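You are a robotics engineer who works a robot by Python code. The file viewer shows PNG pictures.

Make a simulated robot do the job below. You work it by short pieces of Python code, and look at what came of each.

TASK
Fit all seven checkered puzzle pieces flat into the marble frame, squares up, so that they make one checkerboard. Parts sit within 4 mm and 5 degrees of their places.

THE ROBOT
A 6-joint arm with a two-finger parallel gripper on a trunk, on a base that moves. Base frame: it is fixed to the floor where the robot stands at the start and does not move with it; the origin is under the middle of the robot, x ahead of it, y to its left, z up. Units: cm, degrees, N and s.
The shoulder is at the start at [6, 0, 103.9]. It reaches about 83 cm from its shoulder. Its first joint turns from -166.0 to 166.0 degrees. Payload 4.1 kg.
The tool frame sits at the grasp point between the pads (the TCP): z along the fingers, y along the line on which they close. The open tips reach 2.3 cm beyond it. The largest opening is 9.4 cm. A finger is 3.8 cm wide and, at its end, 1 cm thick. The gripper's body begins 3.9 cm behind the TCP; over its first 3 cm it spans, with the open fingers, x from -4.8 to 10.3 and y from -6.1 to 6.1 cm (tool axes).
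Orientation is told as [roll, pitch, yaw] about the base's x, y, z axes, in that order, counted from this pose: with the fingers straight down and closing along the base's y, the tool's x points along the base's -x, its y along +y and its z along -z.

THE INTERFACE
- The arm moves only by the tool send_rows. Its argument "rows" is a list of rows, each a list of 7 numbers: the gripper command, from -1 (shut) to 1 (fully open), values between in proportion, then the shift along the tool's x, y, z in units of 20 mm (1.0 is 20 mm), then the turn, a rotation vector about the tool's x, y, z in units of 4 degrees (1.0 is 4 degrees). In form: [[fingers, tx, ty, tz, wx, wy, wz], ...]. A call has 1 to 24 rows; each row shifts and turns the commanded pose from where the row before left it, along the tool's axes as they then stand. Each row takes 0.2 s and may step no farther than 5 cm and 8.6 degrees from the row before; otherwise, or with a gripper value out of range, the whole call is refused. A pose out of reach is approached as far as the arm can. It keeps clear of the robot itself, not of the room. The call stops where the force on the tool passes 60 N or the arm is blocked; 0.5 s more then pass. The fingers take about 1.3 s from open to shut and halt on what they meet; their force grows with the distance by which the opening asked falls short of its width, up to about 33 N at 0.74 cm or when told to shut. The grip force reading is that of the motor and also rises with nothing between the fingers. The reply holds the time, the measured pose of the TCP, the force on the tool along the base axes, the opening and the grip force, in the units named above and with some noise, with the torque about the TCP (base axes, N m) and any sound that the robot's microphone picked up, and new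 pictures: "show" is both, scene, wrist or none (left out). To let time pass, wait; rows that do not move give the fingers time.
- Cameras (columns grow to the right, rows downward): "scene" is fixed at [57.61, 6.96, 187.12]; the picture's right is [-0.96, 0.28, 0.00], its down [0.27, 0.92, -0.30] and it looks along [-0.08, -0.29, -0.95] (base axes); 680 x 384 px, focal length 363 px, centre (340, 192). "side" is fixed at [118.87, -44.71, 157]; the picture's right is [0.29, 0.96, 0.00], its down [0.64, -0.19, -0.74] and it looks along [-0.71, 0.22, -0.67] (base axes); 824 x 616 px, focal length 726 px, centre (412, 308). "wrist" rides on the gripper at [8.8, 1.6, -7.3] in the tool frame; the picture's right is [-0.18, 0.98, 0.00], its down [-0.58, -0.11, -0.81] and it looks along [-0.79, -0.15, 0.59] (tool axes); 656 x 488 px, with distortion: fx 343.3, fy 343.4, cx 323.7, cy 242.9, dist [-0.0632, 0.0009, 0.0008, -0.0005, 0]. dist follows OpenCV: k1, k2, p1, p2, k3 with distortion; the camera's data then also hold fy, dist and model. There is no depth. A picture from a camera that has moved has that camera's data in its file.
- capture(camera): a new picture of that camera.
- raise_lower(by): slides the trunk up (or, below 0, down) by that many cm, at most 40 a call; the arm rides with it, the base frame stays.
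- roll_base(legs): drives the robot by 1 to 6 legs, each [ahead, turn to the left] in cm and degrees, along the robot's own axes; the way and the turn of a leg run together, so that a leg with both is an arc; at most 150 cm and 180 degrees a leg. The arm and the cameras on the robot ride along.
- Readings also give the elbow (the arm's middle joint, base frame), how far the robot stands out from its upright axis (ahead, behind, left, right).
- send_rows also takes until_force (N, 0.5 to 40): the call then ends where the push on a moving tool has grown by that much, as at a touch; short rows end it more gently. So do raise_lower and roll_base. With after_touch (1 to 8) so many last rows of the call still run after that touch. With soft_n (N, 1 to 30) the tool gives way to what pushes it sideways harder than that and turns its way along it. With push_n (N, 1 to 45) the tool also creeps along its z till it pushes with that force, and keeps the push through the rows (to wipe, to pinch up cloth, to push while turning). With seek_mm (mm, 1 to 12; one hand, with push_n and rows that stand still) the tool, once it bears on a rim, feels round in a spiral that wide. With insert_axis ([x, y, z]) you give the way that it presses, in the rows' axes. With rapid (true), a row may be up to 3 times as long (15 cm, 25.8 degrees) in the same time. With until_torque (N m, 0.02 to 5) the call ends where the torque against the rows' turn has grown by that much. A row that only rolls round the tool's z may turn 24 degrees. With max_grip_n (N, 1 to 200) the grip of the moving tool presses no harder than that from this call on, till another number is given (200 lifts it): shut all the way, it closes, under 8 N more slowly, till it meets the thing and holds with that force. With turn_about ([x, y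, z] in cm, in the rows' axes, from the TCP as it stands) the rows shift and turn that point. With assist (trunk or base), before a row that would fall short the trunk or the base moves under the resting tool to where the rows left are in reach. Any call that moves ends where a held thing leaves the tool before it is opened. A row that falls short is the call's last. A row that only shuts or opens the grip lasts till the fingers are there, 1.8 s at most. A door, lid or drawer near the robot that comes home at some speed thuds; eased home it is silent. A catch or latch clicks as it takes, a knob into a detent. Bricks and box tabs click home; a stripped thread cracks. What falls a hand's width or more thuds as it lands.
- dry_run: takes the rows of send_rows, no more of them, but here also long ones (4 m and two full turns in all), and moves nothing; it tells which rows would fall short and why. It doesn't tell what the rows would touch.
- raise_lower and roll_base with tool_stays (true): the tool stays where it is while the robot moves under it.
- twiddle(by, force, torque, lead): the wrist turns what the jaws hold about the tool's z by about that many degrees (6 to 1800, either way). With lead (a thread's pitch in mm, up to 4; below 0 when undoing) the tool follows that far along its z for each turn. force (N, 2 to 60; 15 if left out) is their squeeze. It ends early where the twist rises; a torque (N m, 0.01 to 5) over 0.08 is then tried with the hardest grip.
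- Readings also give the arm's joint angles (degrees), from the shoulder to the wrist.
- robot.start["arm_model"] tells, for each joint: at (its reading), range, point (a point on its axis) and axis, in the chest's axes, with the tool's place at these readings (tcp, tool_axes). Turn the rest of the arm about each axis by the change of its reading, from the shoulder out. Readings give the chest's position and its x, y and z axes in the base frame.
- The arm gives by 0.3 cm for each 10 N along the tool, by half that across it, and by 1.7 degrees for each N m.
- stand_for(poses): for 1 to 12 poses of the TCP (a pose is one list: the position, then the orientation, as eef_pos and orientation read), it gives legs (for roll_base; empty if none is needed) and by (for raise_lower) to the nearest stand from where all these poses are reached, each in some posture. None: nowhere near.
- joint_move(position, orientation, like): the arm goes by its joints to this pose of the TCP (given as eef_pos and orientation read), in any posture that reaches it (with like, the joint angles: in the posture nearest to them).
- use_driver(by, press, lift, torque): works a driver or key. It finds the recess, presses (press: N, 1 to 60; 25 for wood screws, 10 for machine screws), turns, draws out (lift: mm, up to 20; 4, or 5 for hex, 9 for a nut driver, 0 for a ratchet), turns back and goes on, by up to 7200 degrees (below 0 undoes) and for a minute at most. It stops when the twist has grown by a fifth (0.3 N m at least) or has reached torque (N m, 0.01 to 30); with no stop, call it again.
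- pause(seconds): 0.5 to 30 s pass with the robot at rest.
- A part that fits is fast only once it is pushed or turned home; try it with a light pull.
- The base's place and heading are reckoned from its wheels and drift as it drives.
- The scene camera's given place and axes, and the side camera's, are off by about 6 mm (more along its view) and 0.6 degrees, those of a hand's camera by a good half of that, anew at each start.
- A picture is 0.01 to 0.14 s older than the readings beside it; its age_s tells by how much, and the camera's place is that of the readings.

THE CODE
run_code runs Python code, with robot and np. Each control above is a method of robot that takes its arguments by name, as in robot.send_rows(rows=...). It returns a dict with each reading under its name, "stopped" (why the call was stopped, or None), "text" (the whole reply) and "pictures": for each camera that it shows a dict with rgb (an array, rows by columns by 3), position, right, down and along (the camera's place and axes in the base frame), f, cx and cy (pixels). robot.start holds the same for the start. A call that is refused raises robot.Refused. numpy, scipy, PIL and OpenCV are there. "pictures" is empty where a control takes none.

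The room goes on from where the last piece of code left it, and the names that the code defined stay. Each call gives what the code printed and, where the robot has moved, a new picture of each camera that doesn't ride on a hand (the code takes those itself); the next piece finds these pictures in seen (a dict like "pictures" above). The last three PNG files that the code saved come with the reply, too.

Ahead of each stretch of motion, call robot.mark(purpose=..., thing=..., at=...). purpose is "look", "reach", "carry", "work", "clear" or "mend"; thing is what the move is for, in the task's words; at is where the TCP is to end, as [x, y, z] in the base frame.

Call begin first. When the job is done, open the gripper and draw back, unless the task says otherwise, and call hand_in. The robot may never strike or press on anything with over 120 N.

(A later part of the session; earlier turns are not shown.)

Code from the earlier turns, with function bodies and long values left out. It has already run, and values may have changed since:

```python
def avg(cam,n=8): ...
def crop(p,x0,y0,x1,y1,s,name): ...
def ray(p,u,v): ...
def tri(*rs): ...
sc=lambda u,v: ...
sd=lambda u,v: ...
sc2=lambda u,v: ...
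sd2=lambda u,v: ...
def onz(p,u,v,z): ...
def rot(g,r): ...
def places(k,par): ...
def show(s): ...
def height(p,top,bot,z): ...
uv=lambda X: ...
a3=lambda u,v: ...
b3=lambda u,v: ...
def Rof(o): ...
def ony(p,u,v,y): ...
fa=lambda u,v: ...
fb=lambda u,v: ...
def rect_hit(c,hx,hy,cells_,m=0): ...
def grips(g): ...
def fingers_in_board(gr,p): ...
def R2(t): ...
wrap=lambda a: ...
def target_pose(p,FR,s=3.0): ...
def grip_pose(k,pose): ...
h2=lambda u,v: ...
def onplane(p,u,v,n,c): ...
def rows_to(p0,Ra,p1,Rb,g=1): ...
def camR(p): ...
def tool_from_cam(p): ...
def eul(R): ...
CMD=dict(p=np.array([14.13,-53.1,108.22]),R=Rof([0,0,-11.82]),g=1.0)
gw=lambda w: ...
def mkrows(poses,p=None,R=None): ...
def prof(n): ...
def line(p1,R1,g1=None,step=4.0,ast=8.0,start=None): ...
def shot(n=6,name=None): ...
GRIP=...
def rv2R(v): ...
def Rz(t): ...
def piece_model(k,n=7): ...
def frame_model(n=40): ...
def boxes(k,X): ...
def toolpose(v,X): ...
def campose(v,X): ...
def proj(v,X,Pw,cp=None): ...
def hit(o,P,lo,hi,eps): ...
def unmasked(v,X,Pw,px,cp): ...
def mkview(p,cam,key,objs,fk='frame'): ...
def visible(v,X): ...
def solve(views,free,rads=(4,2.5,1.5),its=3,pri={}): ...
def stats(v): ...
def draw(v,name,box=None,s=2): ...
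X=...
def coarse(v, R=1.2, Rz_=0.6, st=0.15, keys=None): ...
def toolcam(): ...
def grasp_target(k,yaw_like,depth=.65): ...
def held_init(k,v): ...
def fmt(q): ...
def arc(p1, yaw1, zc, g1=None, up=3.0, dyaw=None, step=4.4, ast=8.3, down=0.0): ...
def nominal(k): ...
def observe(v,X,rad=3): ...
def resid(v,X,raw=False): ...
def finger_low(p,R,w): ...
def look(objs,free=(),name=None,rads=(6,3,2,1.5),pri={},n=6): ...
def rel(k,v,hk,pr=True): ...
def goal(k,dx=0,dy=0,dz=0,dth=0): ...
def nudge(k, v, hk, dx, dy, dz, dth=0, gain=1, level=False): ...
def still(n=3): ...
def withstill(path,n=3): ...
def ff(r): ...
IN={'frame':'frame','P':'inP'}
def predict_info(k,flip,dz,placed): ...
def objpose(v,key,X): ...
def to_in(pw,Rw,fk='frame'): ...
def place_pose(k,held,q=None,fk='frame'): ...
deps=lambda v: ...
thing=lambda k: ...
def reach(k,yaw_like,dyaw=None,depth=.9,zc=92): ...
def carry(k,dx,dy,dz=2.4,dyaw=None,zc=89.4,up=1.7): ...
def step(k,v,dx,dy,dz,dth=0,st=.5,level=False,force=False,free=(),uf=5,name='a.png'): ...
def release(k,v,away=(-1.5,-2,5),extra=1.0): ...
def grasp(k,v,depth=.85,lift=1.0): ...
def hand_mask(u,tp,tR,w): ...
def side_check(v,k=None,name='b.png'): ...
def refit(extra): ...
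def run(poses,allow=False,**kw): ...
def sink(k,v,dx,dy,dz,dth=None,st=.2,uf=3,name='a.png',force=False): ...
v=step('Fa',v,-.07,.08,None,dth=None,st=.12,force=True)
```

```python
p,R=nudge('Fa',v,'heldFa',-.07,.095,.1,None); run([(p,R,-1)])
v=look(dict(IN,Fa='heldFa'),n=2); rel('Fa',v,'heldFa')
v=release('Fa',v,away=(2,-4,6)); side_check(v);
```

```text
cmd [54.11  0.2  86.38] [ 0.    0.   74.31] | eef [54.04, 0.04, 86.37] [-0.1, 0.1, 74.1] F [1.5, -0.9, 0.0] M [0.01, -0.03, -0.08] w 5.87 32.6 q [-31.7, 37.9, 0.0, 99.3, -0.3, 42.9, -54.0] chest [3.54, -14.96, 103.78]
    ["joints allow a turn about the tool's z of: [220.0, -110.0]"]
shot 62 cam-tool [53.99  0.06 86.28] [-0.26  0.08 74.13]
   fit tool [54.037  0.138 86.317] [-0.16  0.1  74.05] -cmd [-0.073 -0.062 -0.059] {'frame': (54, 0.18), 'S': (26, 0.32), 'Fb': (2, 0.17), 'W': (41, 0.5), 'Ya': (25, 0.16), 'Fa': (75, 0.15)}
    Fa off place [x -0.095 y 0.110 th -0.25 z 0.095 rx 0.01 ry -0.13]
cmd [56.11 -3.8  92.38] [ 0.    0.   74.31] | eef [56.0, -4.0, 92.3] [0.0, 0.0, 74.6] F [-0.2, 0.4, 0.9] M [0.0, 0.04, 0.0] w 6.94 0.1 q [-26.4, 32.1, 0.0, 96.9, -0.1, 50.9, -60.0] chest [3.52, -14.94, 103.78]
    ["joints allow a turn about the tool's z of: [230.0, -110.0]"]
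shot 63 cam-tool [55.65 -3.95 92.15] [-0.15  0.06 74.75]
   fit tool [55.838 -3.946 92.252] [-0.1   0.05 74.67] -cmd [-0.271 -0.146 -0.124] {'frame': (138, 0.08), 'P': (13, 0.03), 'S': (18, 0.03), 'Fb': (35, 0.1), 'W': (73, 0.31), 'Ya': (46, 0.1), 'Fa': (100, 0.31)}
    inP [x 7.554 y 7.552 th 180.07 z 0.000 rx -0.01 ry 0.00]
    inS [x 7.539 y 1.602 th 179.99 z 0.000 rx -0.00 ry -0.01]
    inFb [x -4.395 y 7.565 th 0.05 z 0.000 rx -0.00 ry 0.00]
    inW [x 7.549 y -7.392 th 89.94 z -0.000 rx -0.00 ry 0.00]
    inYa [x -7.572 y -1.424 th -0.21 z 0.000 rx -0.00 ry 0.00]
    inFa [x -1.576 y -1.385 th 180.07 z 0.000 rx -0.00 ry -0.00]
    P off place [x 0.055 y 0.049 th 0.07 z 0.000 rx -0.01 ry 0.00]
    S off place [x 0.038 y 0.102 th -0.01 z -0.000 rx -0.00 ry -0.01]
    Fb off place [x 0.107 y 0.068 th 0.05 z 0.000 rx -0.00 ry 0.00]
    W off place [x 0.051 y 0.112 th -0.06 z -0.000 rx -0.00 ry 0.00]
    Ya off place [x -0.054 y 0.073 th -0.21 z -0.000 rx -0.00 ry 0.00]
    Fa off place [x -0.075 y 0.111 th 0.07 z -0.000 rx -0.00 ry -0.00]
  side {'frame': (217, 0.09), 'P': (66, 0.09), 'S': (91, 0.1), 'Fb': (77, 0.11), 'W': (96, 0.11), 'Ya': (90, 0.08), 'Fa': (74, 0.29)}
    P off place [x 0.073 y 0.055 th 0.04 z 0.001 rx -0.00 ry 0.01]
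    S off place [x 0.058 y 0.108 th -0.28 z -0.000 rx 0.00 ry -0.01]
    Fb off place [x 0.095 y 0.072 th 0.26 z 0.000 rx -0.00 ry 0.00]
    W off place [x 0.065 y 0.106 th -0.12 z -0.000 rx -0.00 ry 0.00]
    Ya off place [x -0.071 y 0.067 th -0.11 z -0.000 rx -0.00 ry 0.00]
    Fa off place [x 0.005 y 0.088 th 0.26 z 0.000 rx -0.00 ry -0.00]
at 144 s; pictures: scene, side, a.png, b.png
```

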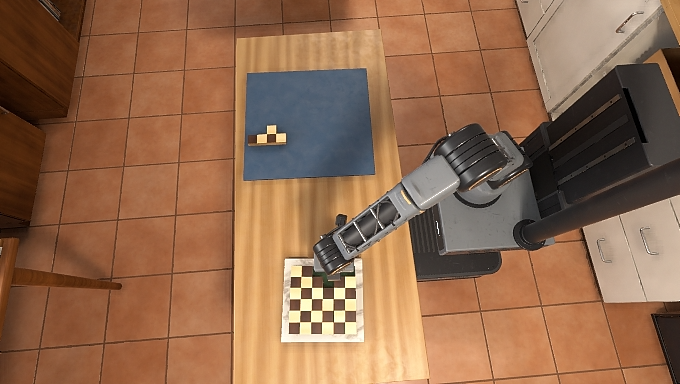

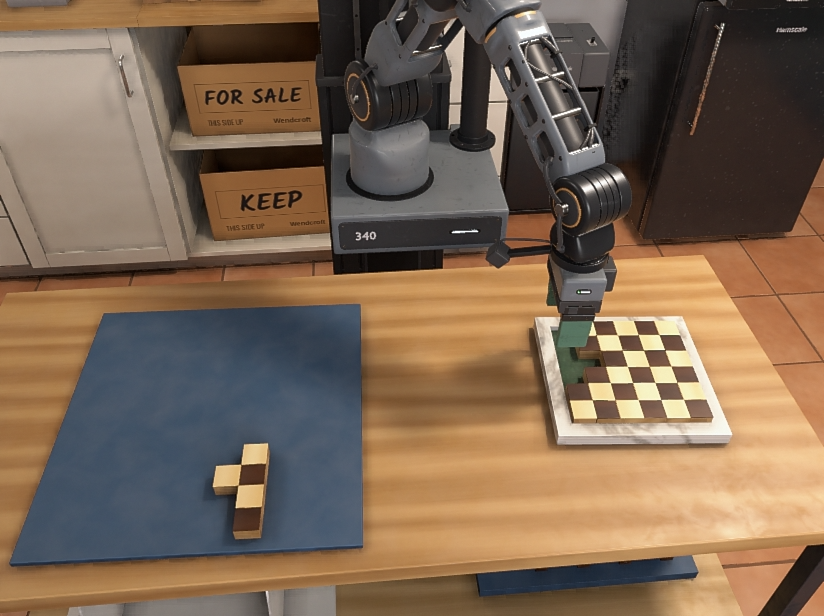

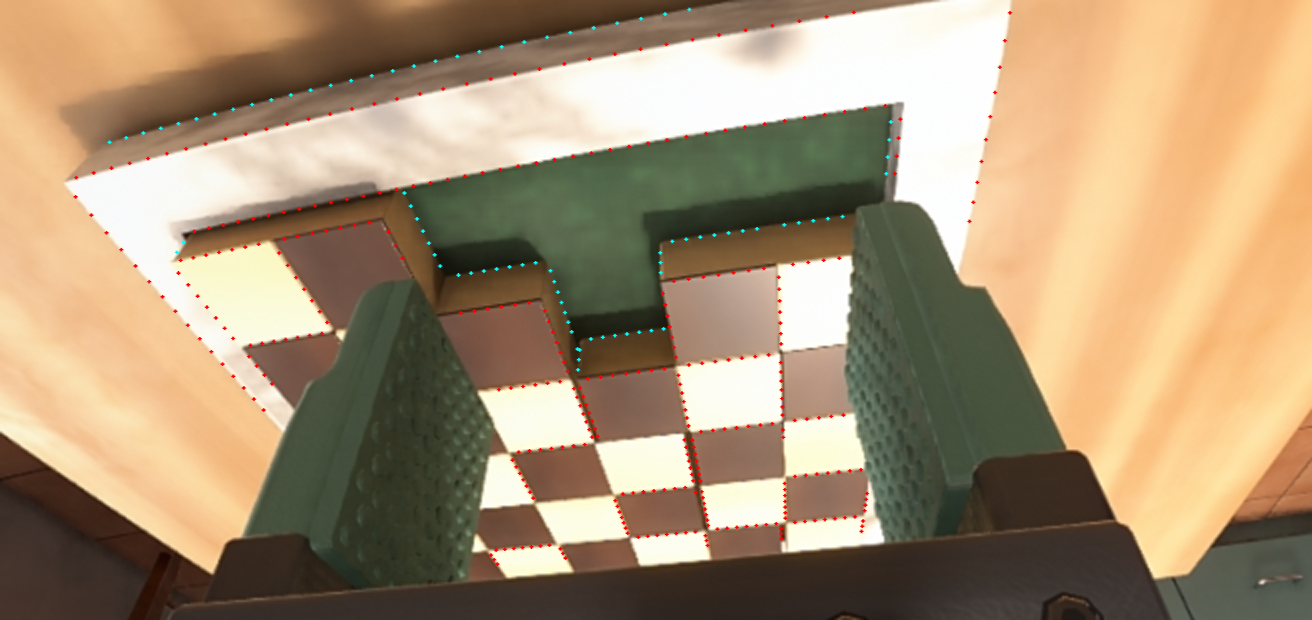

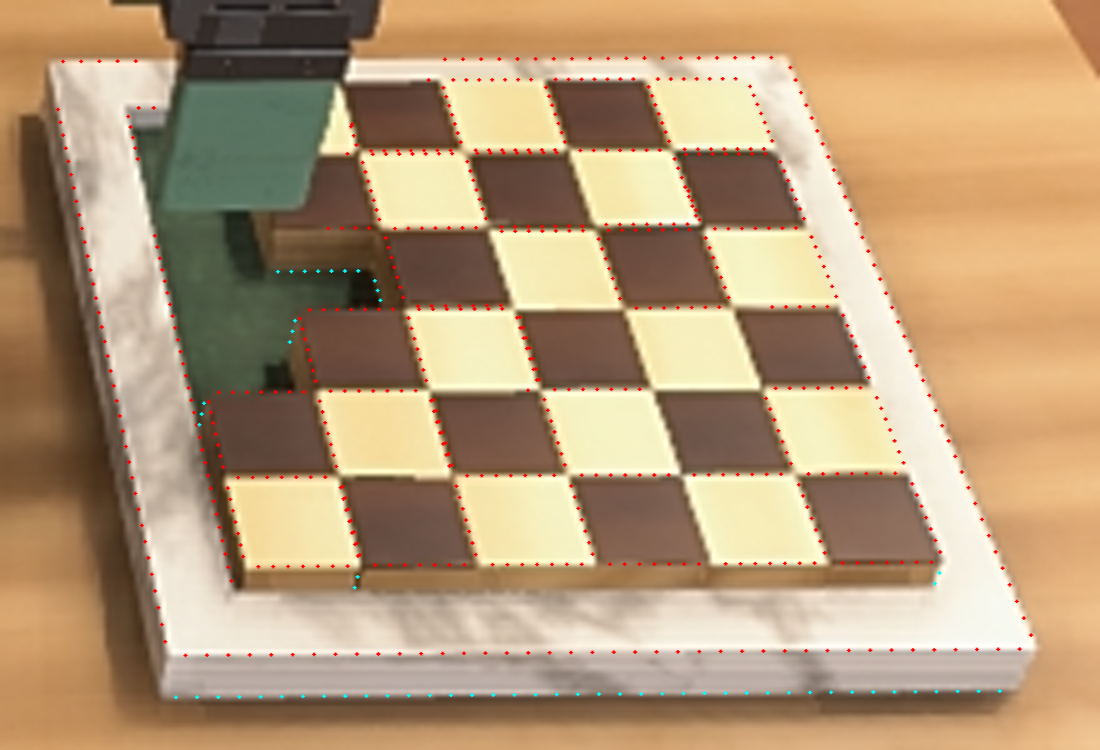

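```python
GRIP['Yb']=(1,6,(2.5,-1.5))
v=reach('Yb',-13,depth=.78,zc=91.5)
v=grasp('Yb',v,depth=.78)
```

```text
grasp [ 63.59 -49.28  85.92] -12.76
13 every row is in reach
cmd [ 63.59 -49.28  88.32] [  0.     0.   -12.76] | eef [63.56, -49.71, 88.25] [0.0, 0.0, -12.8] F [0.6, 0.7, 0.1] M [-0.02, 0.0, 0.01] w 7.25 0.1 q [20.0, 68.4, 0.0, 38.0, 0.0, 73.5, -19.1] chest [3.55, -14.96, 103.78]
    ["joints allow a turn about the tool's z of: [190.0, -150.0]"]
shot 64 cam-tool [ 63.42 -49.73  88.29] [ -0.07  -0.09 -12.82]
   fit tool [ 63.466 -49.731  88.19 ] [ -0.02  -0.04 -12.81] -cmd [-0.122 -0.453 -0.131] {'Yb': (127, 0.12)}
    matYb [ 61.554 -47.238  -0.224]
shot 65 cam-tool [ 63.73 -49.31  86.15] [ -0.14   0.05 -12.68]
   fit tool [ 63.802 -49.324  86.046] [ -0.09  -0.05 -12.64] -cmd [ 0.025 -0.25   0.125] {'Yb': (120, 0.14)}
expected [x -2.657 y 1.500 th -0.00 z -1.640 rx 0.00 ry 0.00]
cmd [ 63.78 -49.07  85.92] [  0.     0.   -12.82] | eef [63.93, -49.47, 85.99] [-0.1, -0.1, -12.6] F [-0.5, 0.3, 0.7] M [0.03, 0.02, 0.03] w 5.86 32.7 q [19.6, 70.6, 0.0, 37.6, 0.0, 71.7, -18.8] chest [3.53, -14.96, 103.78]
    ['mean force: [-0.22, 0.0, 0.05]', "joints allow a turn about the tool's z of: [190.0, -150.0]"]
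cmd [ 63.78 -49.07  86.92] [  0.     0.   -12.82] | eef [63.85, -49.32, 86.85] [-0.1, -0.1, -12.6] F [-0.4, -0.9, -0.1] M [0.01, 0.02, -0.01] w 5.86 33.4 q [19.6, 69.4, 0.0, 38.2, -0.1, 72.3, -18.8] chest [3.54, -14.97, 103.78]
    ["joints allow a turn about the tool's z of: [190.0, -150.0]"]
shot 66 cam-tool [ 63.66 -49.29  87.03] [ -0.17  -0.03 -12.62]
   fit tool [ 63.753 -49.303  86.94 ] [ -0.13  -0.06 -12.61] -cmd [-0.024 -0.228  0.019] {'Yb': (104, 0.16)}
    heldYb [x -2.657 y 1.486 th -0.04 z -1.628 rx -0.00 ry 0.08]
at 149 s; pictures: scene, side, a.png
```

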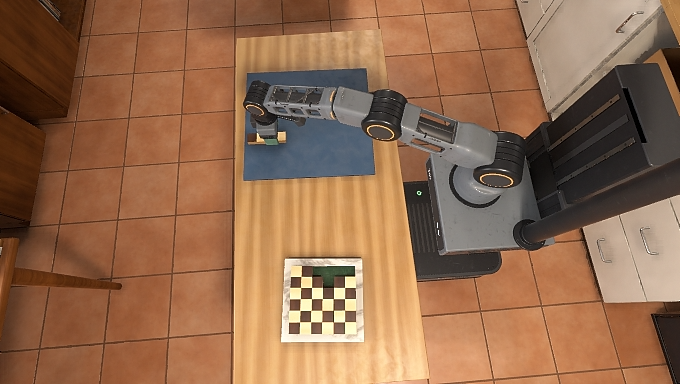

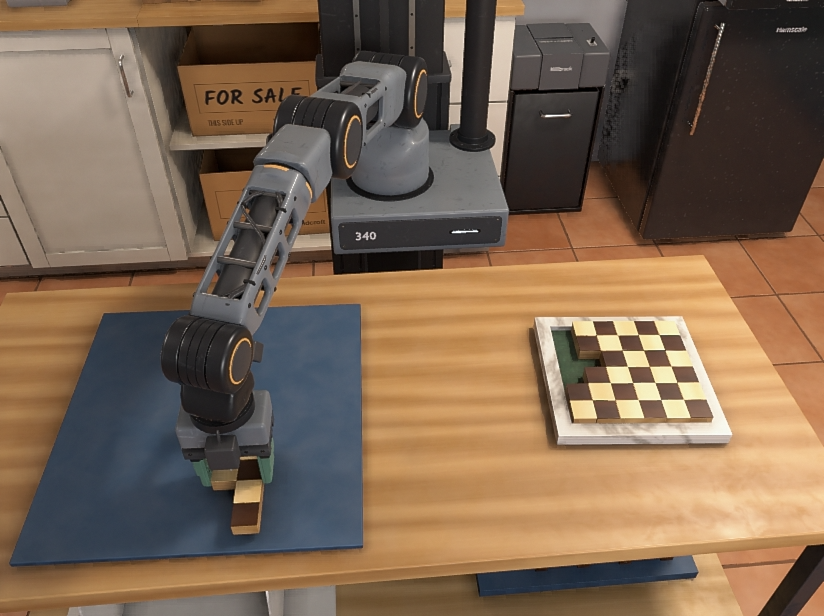

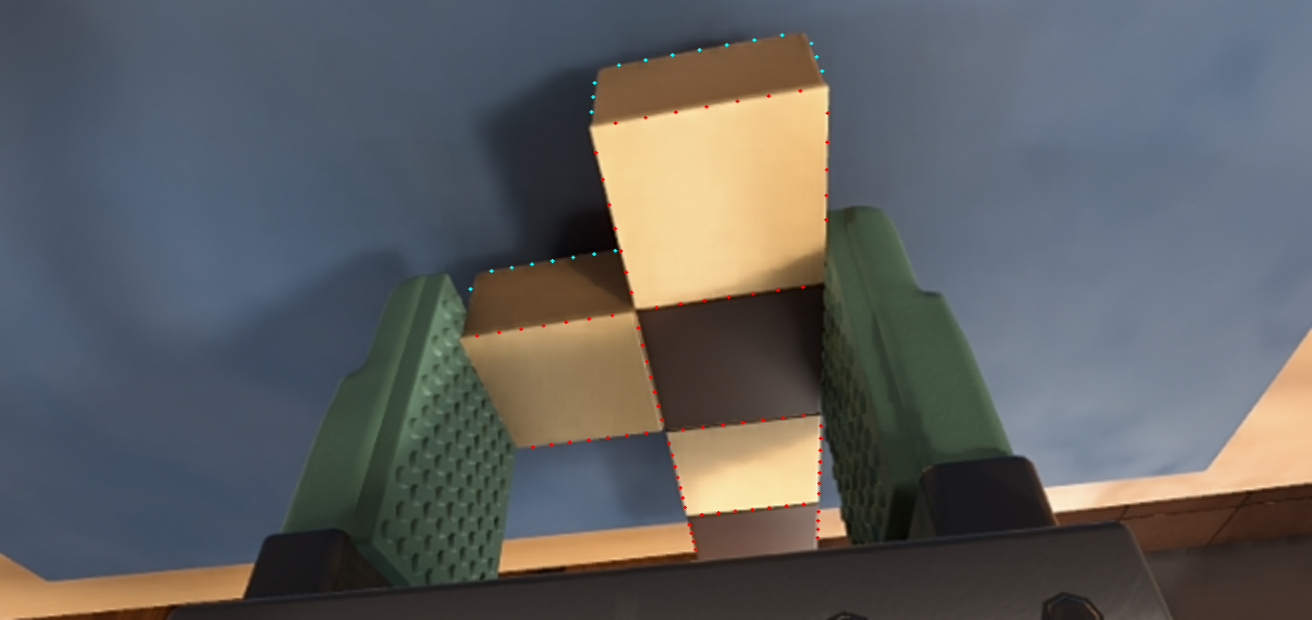

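```python
h_before=X['heldYb'].copy()
run(arc([59.5,-26,87.1],87,None,up=0,dyaw=100,step=3,ast=7.5))
v=look(dict(IN,Yb='heldYb'),['heldYb'],'a.png'); print((X['heldYb']-h_before).round(4))
```

```text
cmd [ 59.5 -26.   87.1] [ 0.    0.   87.18] | eef [59.57, -26.23, 87.12] [0.2, 0.1, 87.1] F [0.9, -0.9, -0.2] M [-0.03, -0.02, 0.0] w 5.86 33.2 q [-0.4, 42.2, 0.0, 89.6, -0.2, 48.2, -98.4] chest [3.53, -14.94, 103.78]
    ["joints allow a turn about the tool's z of: [270.0, -70.0]"]
shot 67 cam-tool [ 59.27 -26.22  87.  ] [-0.07  0.14 87.1 ]
   fit tool [ 59.421 -26.225  87.06 ] [ 0.07  0.12 87.1 ] -cmd [-0.079 -0.225 -0.04 ] {'Yb': (94, 0.23)}
    heldYb [x -2.669 y 1.483 th -0.03 z -1.632 rx -0.02 ry 0.05]
[-0.0124 -0.0026  0.0002 -0.0041 -0.0003 -0.0006]
at 153 s; pictures: scene, side, a.png
```

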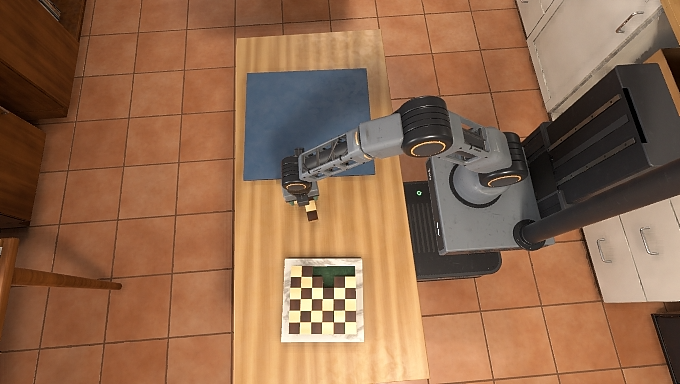

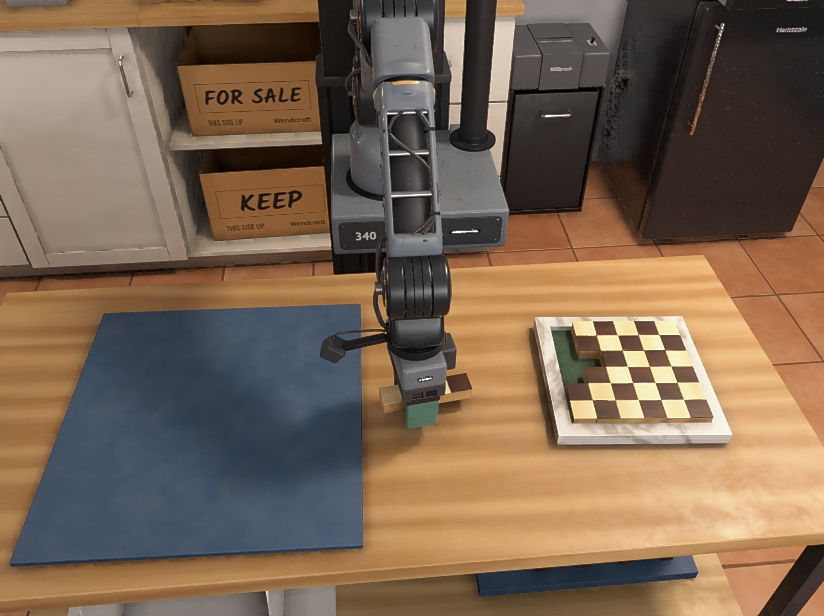

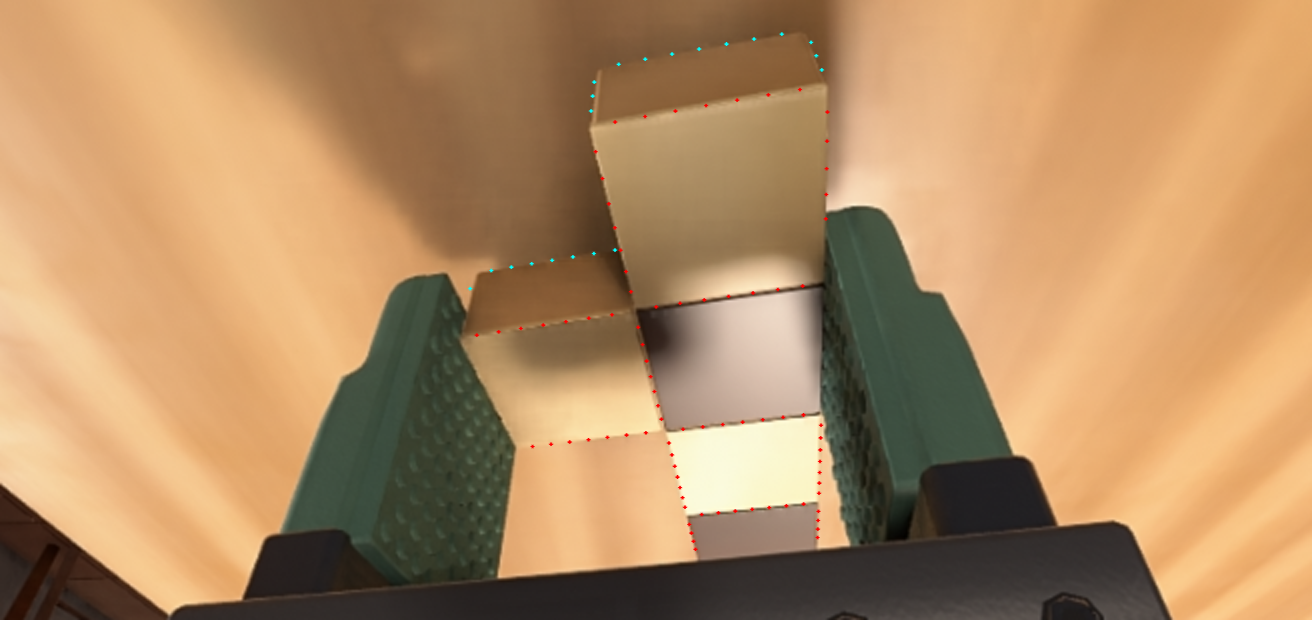

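```python
h=X['heldYb'].copy(); h[4:]=0; pp,Rp=place_pose('Yb',h,goal('Yb',.1,-.1,2.5))
path=arc(pp,eul(Rp)[2],89.4,None,up=0,step=3,ast=7.5); t=robot.dry_run(rows=mkrows(path))['text']; print(len(path),t); assert t.startswith('every')
run(path); v=look(dict(IN,Yb='heldYb'),['heldYb'],'a.png'); rel('Yb',v,'heldYb'); side_check(v,'Yb');
```

```text
13 every row is in reach
cmd [58.64 -2.12 88.95] [  0.     0.   164.35] | eef [58.67, -2.27, 88.89] [-0.1, 0.2, 164.3] F [0.4, -0.4, -0.5] M [-0.01, 0.0, 0.01] w 5.86 33.1 q [-27.6, 40.3, 0.0, 89.4, -0.1, 50.2, -148.4] chest [3.53, -14.95, 103.78]
    ["joints allow a turn about the tool's z of: [320.0, -20.0]"]
shot 68 cam-tool [58.51 -2.15 88.94] [ -0.03   0.2  164.27]
   fit tool [58.53  -2.177 88.904] [ -0.03   0.18 164.3 ] -cmd [-0.111 -0.06  -0.042] {'frame': (30, 0.09), 'S': (16, 1.0), 'Fb': (54, 0.14), 'W': (48, 0.3), 'Ya': (24, 0.39), 'Fa': (22, 0.18), 'Yb': (101, 0.23)}
    heldYb [x -2.668 y 1.485 th -0.02 z -1.635 rx -0.02 ry -0.00]
    Yb off place [x 0.013 y -0.189 th -0.03 z 2.450 rx 0.05 ry -0.18]
  side {'frame': (180, 0.11), 'P': (66, 0.09), 'S': (88, 0.09), 'Fb': (73, 0.12), 'W': (82, 0.1), 'Ya': (45, 0.06), 'Fa': (6, 0.03), 'Yb': (15, 0.17)}
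    P off place [x 0.073 y 0.054 th 0.04 z 0.001 rx -0.00 ry 0.01]
    S off place [x 0.059 y 0.110 th -0.29 z -0.000 rx 0.00 ry -0.01]
    Fb off place [x 0.098 y 0.071 th 0.25 z 0.000 rx -0.00 ry 0.00]
    W off place [x 0.065 y 0.104 th -0.09 z -0.000 rx -0.00 ry 0.00]
    Ya off place [x -0.072 y 0.071 th -0.10 z -0.000 rx -0.00 ry 0.00]
    Fa off place [x 0.100 y 0.120 th -0.09 z -0.000 rx -0.00 ry -0.00]
    Yb off place [x 0.003 y -0.187 th -0.13 z 2.450 rx 0.05 ry -0.18]
at 156 s; pictures: scene, side, a.png, b.png
```

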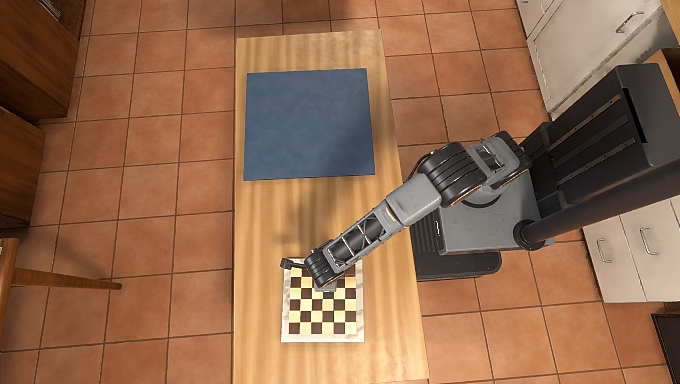

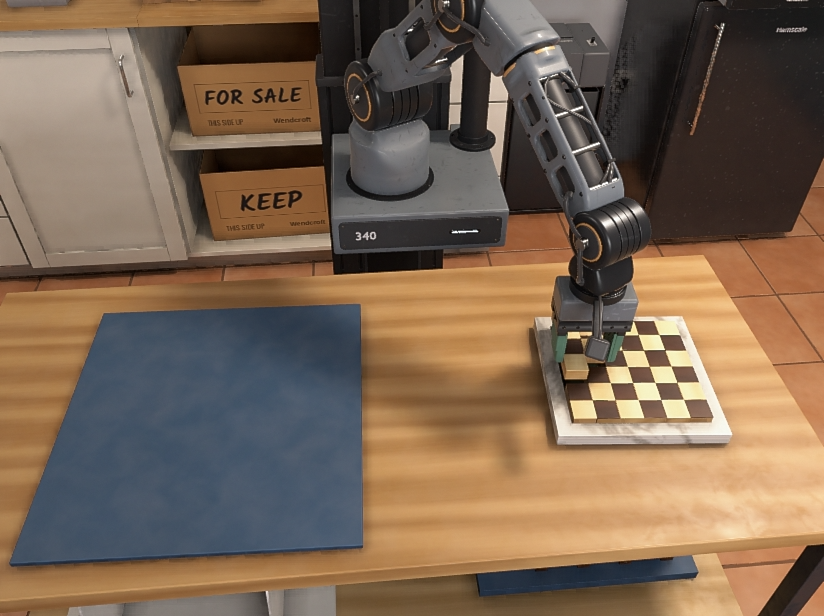

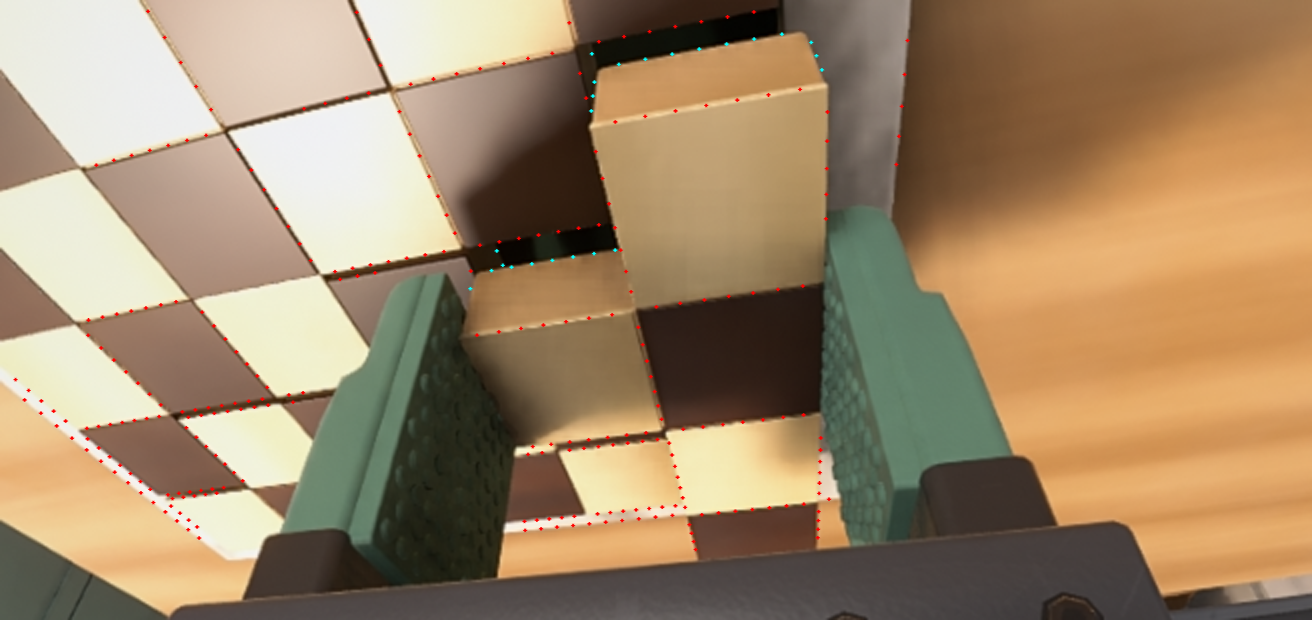

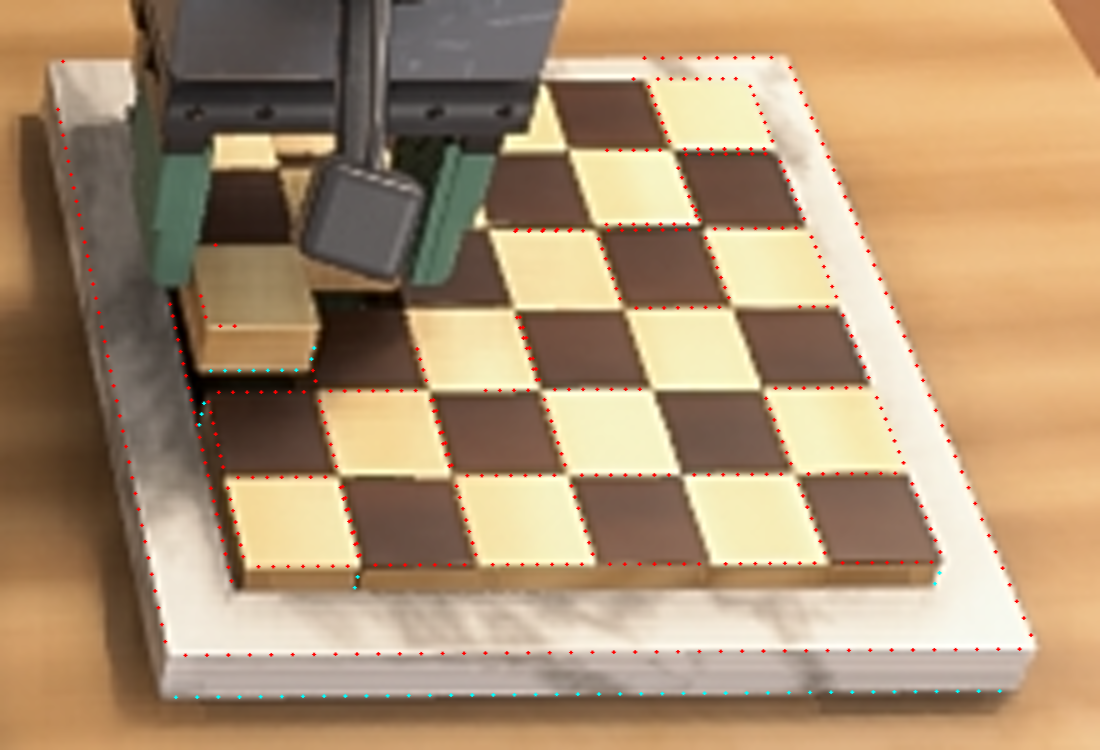

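```python
v=step('Yb',v,-.05,-.03,1.97,dth=None,st=.25,uf=3)
```

```text
cmd [58.62 -1.95 88.47] [  0.     0.   164.35] | eef [58.53, -2.19, 88.47] [0.0, 0.0, 164.2] F [-0.1, 0.5, -0.8] M [0.02, -0.01, 0.01] w 5.86 33.0 q [-27.7, 40.6, 0.0, 89.7, -0.1, 49.6, -148.2] chest [3.53, -14.95, 103.78]
    ["joints allow a turn about the tool's z of: [320.0, -20.0]"]
    force in frame axes [-0.23  0.45 -0.8 ]
shot 69 cam-tool [58.39 -2.14 88.49] [ -0.04   0.13 164.17]
   fit tool [58.447 -2.143 88.454] [ -0.02   0.08 164.18] -cmd [-0.177 -0.195 -0.012] {'frame': (30, 0.11), 'S': (16, 1.03), 'Fb': (54, 0.17), 'W': (45, 0.3), 'Ya': (22, 0.51), 'Fa': (21, 0.2), 'Yb': (102, 0.24)}
    Yb off place [x -0.082 y -0.175 th -0.15 z 2.003 rx 0.04 ry -0.08]
at 157 s; pictures: scene, side, a.png
```

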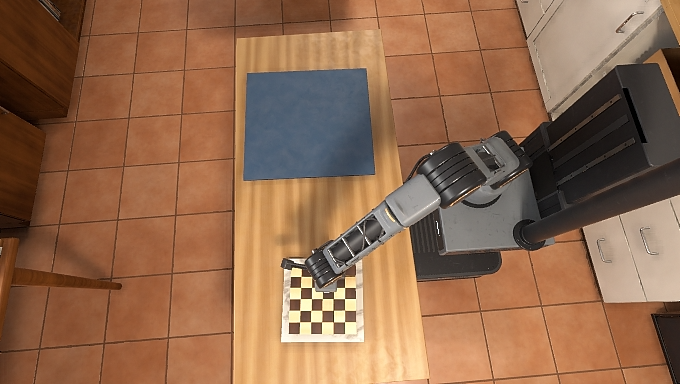

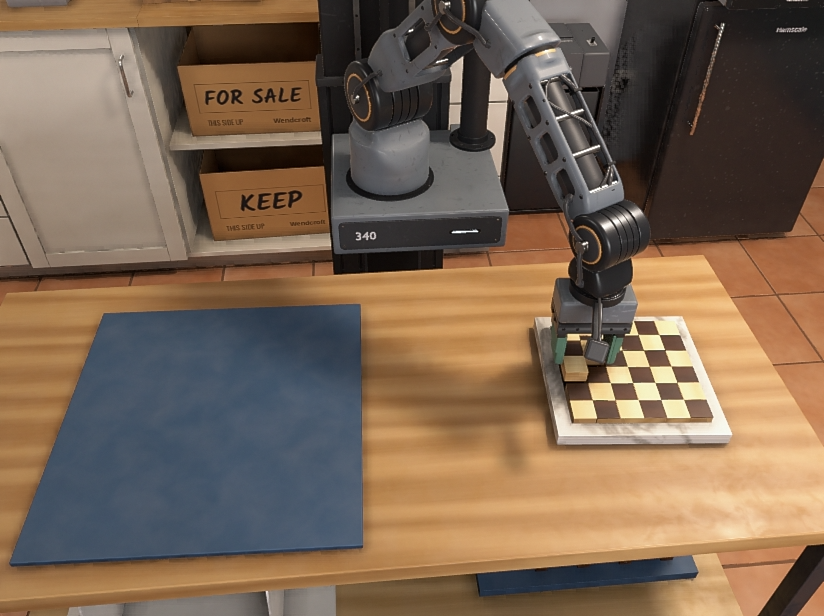

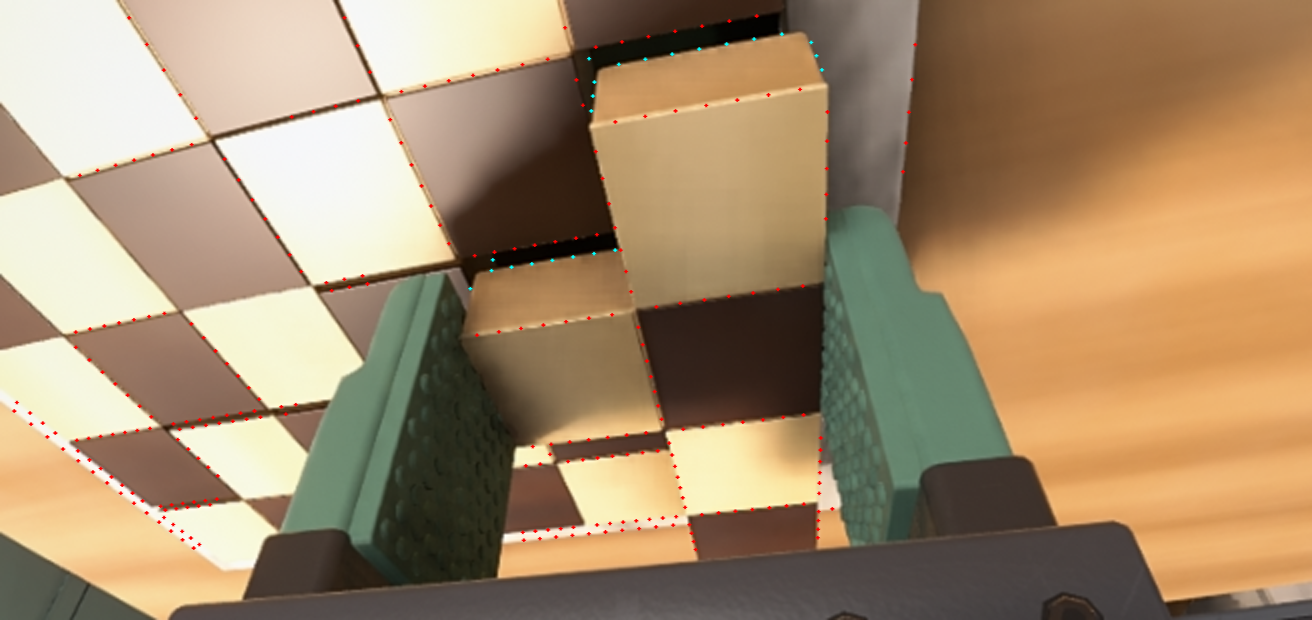

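```python
v=sink('Yb',v,-.01,-.02,1.1)
```

```text
cmd [58.73 -1.82 87.56] [  0.     0.   164.35] | eef [58.88, -1.94, 87.6] [0.0, 0.0, 164.2] F [-0.2, 0.2, -1.7] M [-0.03, 0.01, 0.03] w 5.86 32.7 q [-27.8, 42.0, 0.0, 89.0, -0.1, 48.9, -148.1] chest [3.53, -14.95, 103.78]
    ["joints allow a turn about the tool's z of: [320.0, -20.0]"]
    force in frame axes [-0.25  0.14 -1.7 ]
shot 70 cam-tool [58.55 -1.92 87.57] [ -0.02   0.1  164.15]
   fit tool [58.679 -1.941 87.538] [  0.03   0.1  164.19] -cmd [-0.055 -0.123 -0.025] {'frame': (19, 0.1), 'S': (17, 0.83), 'Fb': (50, 0.19), 'W': (27, 0.13), 'Ya': (21, 0.47), 'Fa': (22, 0.34), 'Yb': (86, 0.22)}
    Yb off place [x 0.089 y 0.080 th -0.14 z 1.087 rx -0.01 ry -0.10]
at 159 s; pictures: scene, side, a.png
```

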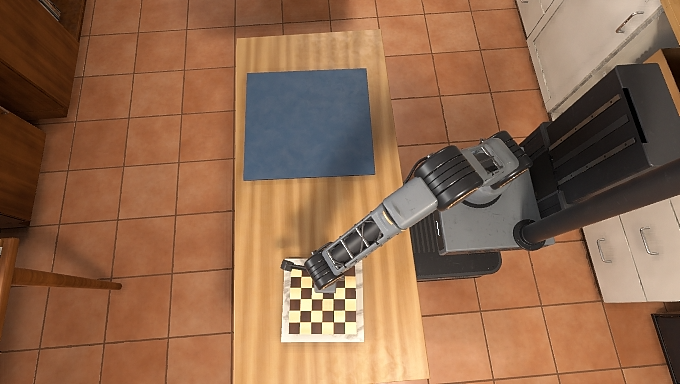

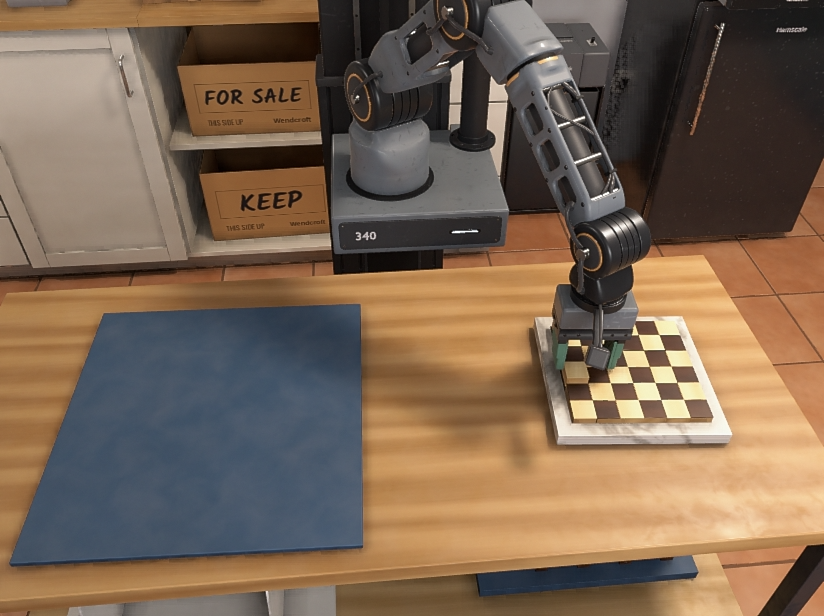

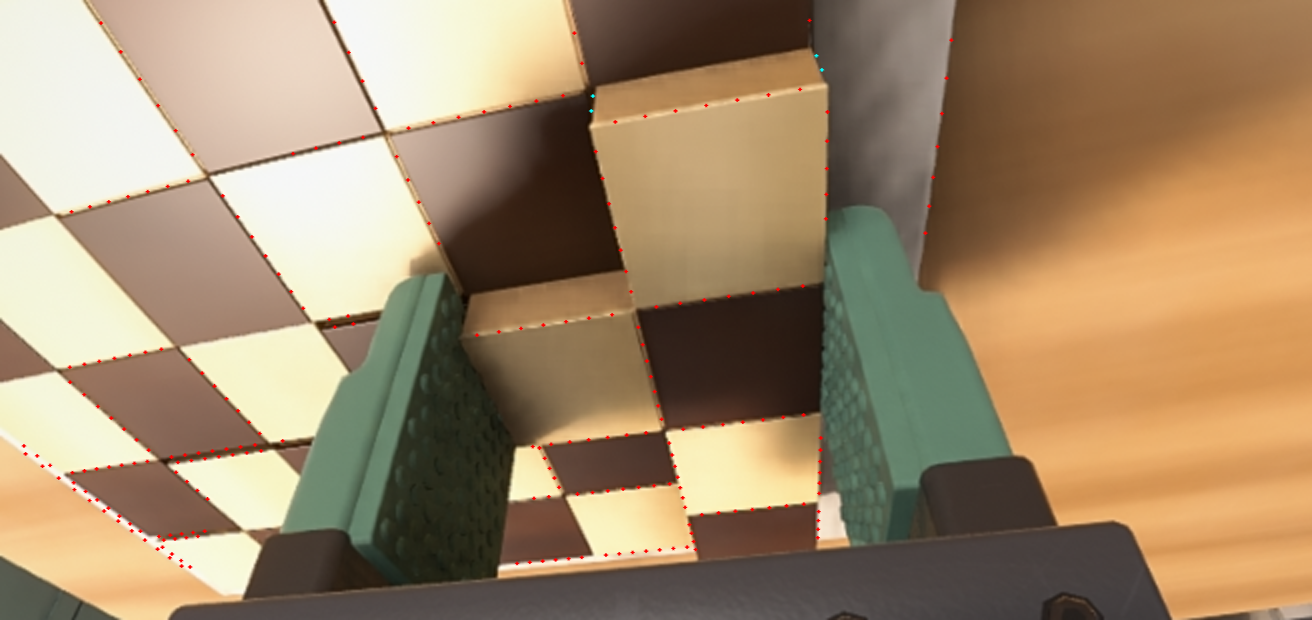

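```python
v=sink('Yb',v,.06,.08,.82,st=.12,name='c.png')
e=v['e']; assert 0<e[0]<.14 and .01<e[1]<.17
v=release('Yb',v,away=(1,1,8),extra=.8); side_check(v);
```

```text
cmd [58.71 -1.81 87.3 ] [  0.     0.   164.35] | eef [58.75, -1.98, 87.33] [0.0, 0.0, 164.2] F [-0.5, 0.4, -1.0] M [0.0, -0.01, 0.0] w 5.86 33.5 q [-27.9, 42.1, 0.0, 89.2, -0.1, 48.5, -148.0] chest [3.53, -14.95, 103.78]
    ["joints allow a turn about the tool's z of: [320.0, -20.0]"]
    force in frame axes [-0.59  0.25 -1.  ]
shot 71 cam-tool [58.48 -1.98 87.32] [ -0.04   0.23 164.2 ]
   fit tool [58.593 -1.902 87.312] [  0.01   0.16 164.19] -cmd [-0.113 -0.092  0.016] {'frame': (19, 0.11), 'S': (17, 0.87), 'Fb': (49, 0.2), 'W': (40, 0.15), 'Ya': (17, 0.6), 'Fa': (16, 0.19), 'Yb': (86, 0.23)}
    Yb off place [x -0.003 y 0.095 th -0.15 z 0.860 rx 0.01 ry -0.16]
Traceback (most recent call last):
  File "code69", line 3, in <module>
    e=v['e']; assert 0<e[0]<.14 and .01<e[1]<.17
                     ^^^^^^^^^^^^^^^^^^^^^^^^^^^
AssertionError
at 160 s; pictures: scene, side, c.png
```

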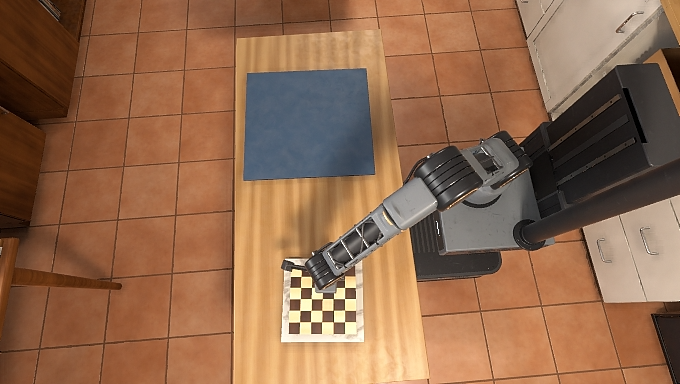

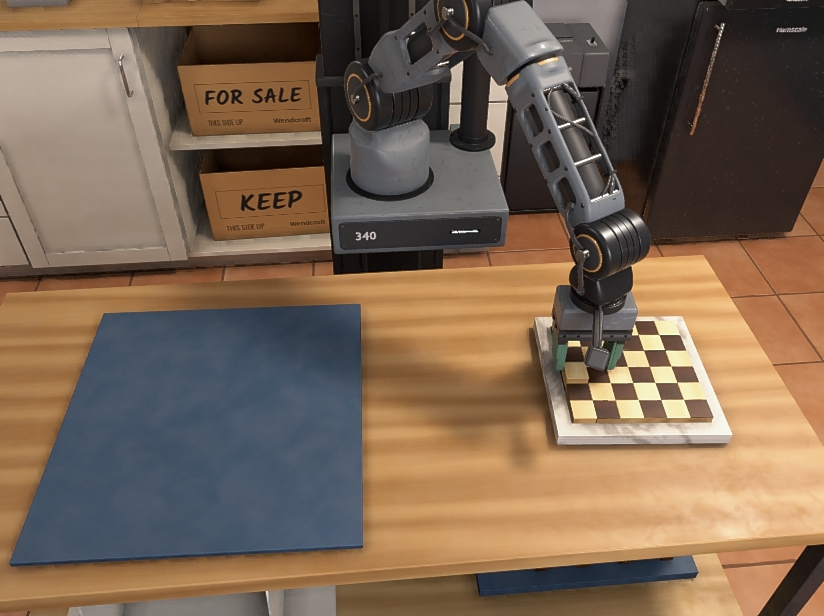

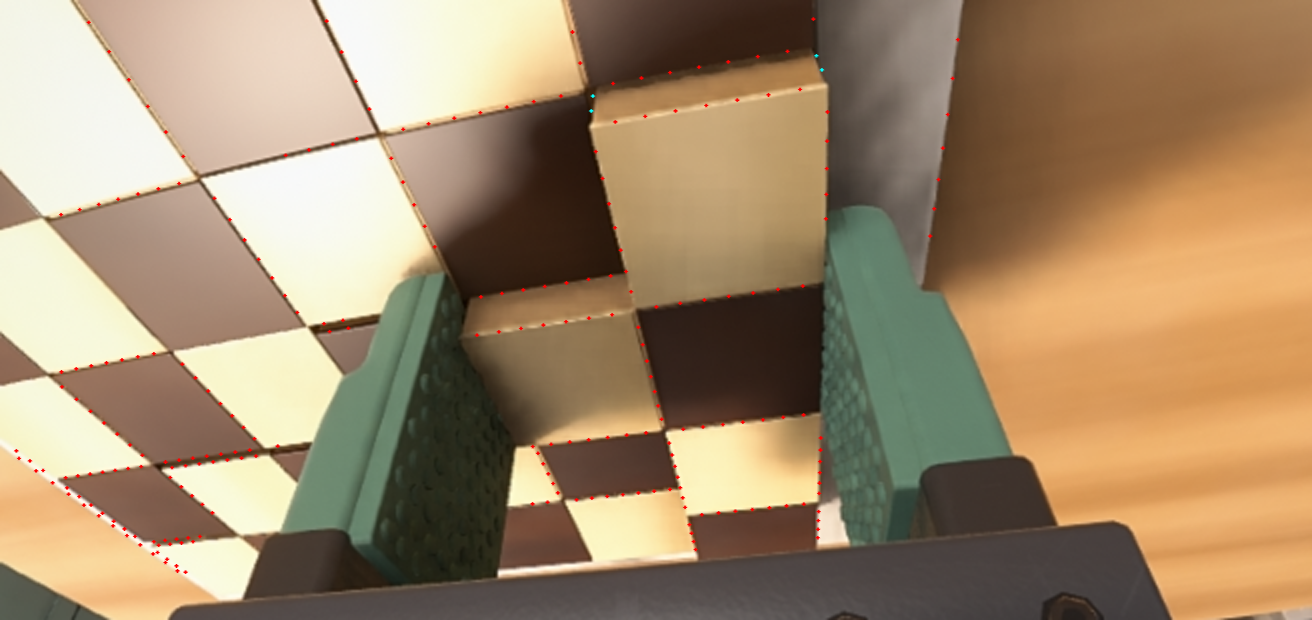

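```python
v=step('Yb',v,.04,.09,.8,dth=None,st=.15,name='c.png')
e=v['e']; assert -.01<e[0]<.15 and .01<e[1]<.19
v=release('Yb',v,away=(1,1,8),extra=.8); side_check(v);
```

```text
cmd [58.75 -1.83 87.24] [  0.     0.   164.35] | eef [58.66, -2.08, 87.29] [0.0, 0.0, 164.2] F [0.2, 1.3, 0.3] M [0.01, 0.0, -0.03] w 5.86 33.2 q [-27.7, 42.3, 0.0, 89.1, -0.1, 48.5, -148.2] chest [3.53, -14.95, 103.79]
    ["joints allow a turn about the tool's z of: [320.0, -20.0]"]
    force in frame axes [-0.16  1.31  0.3 ]
shot 72 cam-tool [58.54 -2.04 87.3 ] [ -0.07   0.17 164.22]
   fit tool [58.664 -1.988 87.271] [ -0.05   0.11 164.16] -cmd [-0.082 -0.162  0.035] {'frame': (18, 0.13), 'S': (17, 0.88), 'Fb': (47, 0.19), 'W': (29, 0.74), 'Ya': (15, 0.59), 'Fa': (14, 0.18), 'Yb': (85, 0.23)}
    Yb off place [x 0.087 y 0.034 th -0.17 z 0.819 rx 0.07 ry -0.11]
cmd [59.75 -0.83 95.24] [  0.     0.   164.35] | eef [59.65, -1.11, 95.16] [0.0, 0.0, 164.2] F [-0.6, 0.1, -0.9] M [0.01, -0.01, 0.01] w 6.76 0.1 q [-28.3, 36.7, 0.0, 83.6, -0.1, 59.6, -147.6] chest [3.53, -14.96, 103.78]
    ["joints allow a turn about the tool's z of: [320.0, -20.0]"]
shot 73 cam-tool [59.44 -1.15 95.1 ] [  0.06   0.12 164.19]
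   fit tool [59.59  -1.169 95.124] [  0.03   0.1  164.18] -cmd [-0.156 -0.342 -0.112] {'frame': (55, 0.11), 'P': (25, 0.15), 'S': (10, 0.05), 'Fb': (56, 0.07), 'W': (15, 0.16), 'Ya': (26, 0.12), 'Fa': (63, 0.24), 'Yb': (89, 0.1)}
    inP [x 7.555 y 7.552 th 180.17 z 0.000 rx -0.01 ry 0.00]
    inS [x 7.565 y 1.583 th 180.06 z 0.000 rx -0.00 ry -0.01]
    inFb [x -4.382 y 7.559 th -0.11 z 0.000 rx -0.00 ry 0.00]
    inW [x 7.547 y -7.387 th 89.94 z -0.000 rx -0.00 ry 0.00]
    inYa [x -7.576 y -1.439 th -0.03 z -0.000 rx -0.00 ry -0.00]
    inFa [x -1.595 y -1.373 th 180.26 z -0.000 rx -0.00 ry -0.01]
    inYb [x 1.599 y -7.471 th 179.78 z 0.000 rx 0.00 ry 0.00]
    P off place [x 0.059 y 0.045 th 0.17 z 0.000 rx -0.01 ry 0.00]
    S off place [x 0.067 y 0.081 th 0.06 z -0.000 rx -0.00 ry -0.01]
    Fb off place [x 0.114 y 0.053 th -0.11 z 0.000 rx -0.00 ry 0.00]
    W off place [x 0.050 y 0.117 th -0.06 z -0.000 rx -0.00 ry 0.00]
    Ya off place [x -0.074 y 0.061 th -0.03 z -0.000 rx -0.00 ry -0.00]
    Fa off place [x -0.092 y 0.114 th 0.26 z -0.000 rx -0.00 ry -0.01]
    Yb off place [x 0.101 y 0.045 th -0.22 z 0.000 rx 0.00 ry 0.00]
  side {'frame': (212, 0.1), 'P': (66, 0.09), 'S': (88, 0.1), 'Fb': (71, 0.11), 'W': (78, 0.11), 'Ya': (45, 0.06), 'Fa': (68, 0.33), 'Yb': (86, 0.09)}
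    P off place [x 0.074 y 0.056 th 0.05 z 0.001 rx -0.00 ry 0.01]
    S off place [x 0.061 y 0.110 th -0.27 z -0.000 rx 0.00 ry -0.01]
    Fb off place [x 0.099 y 0.071 th 0.15 z 0.000 rx -0.00 ry 0.00]
    W off place [x 0.067 y 0.112 th -0.21 z -0.000 rx -0.00 ry 0.00]
    Ya off place [x -0.070 y 0.074 th -0.06 z -0.000 rx -0.00 ry -0.00]
    Fa off place [x 0.047 y 0.098 th -0.58 z -0.000 rx -0.00 ry -0.00]
    Yb off place [x 0.100 y 0.044 th -0.03 z 0.000 rx 0.00 ry 0.00]
at 162 s; pictures: scene, side, c.png, a.png, b.png
```

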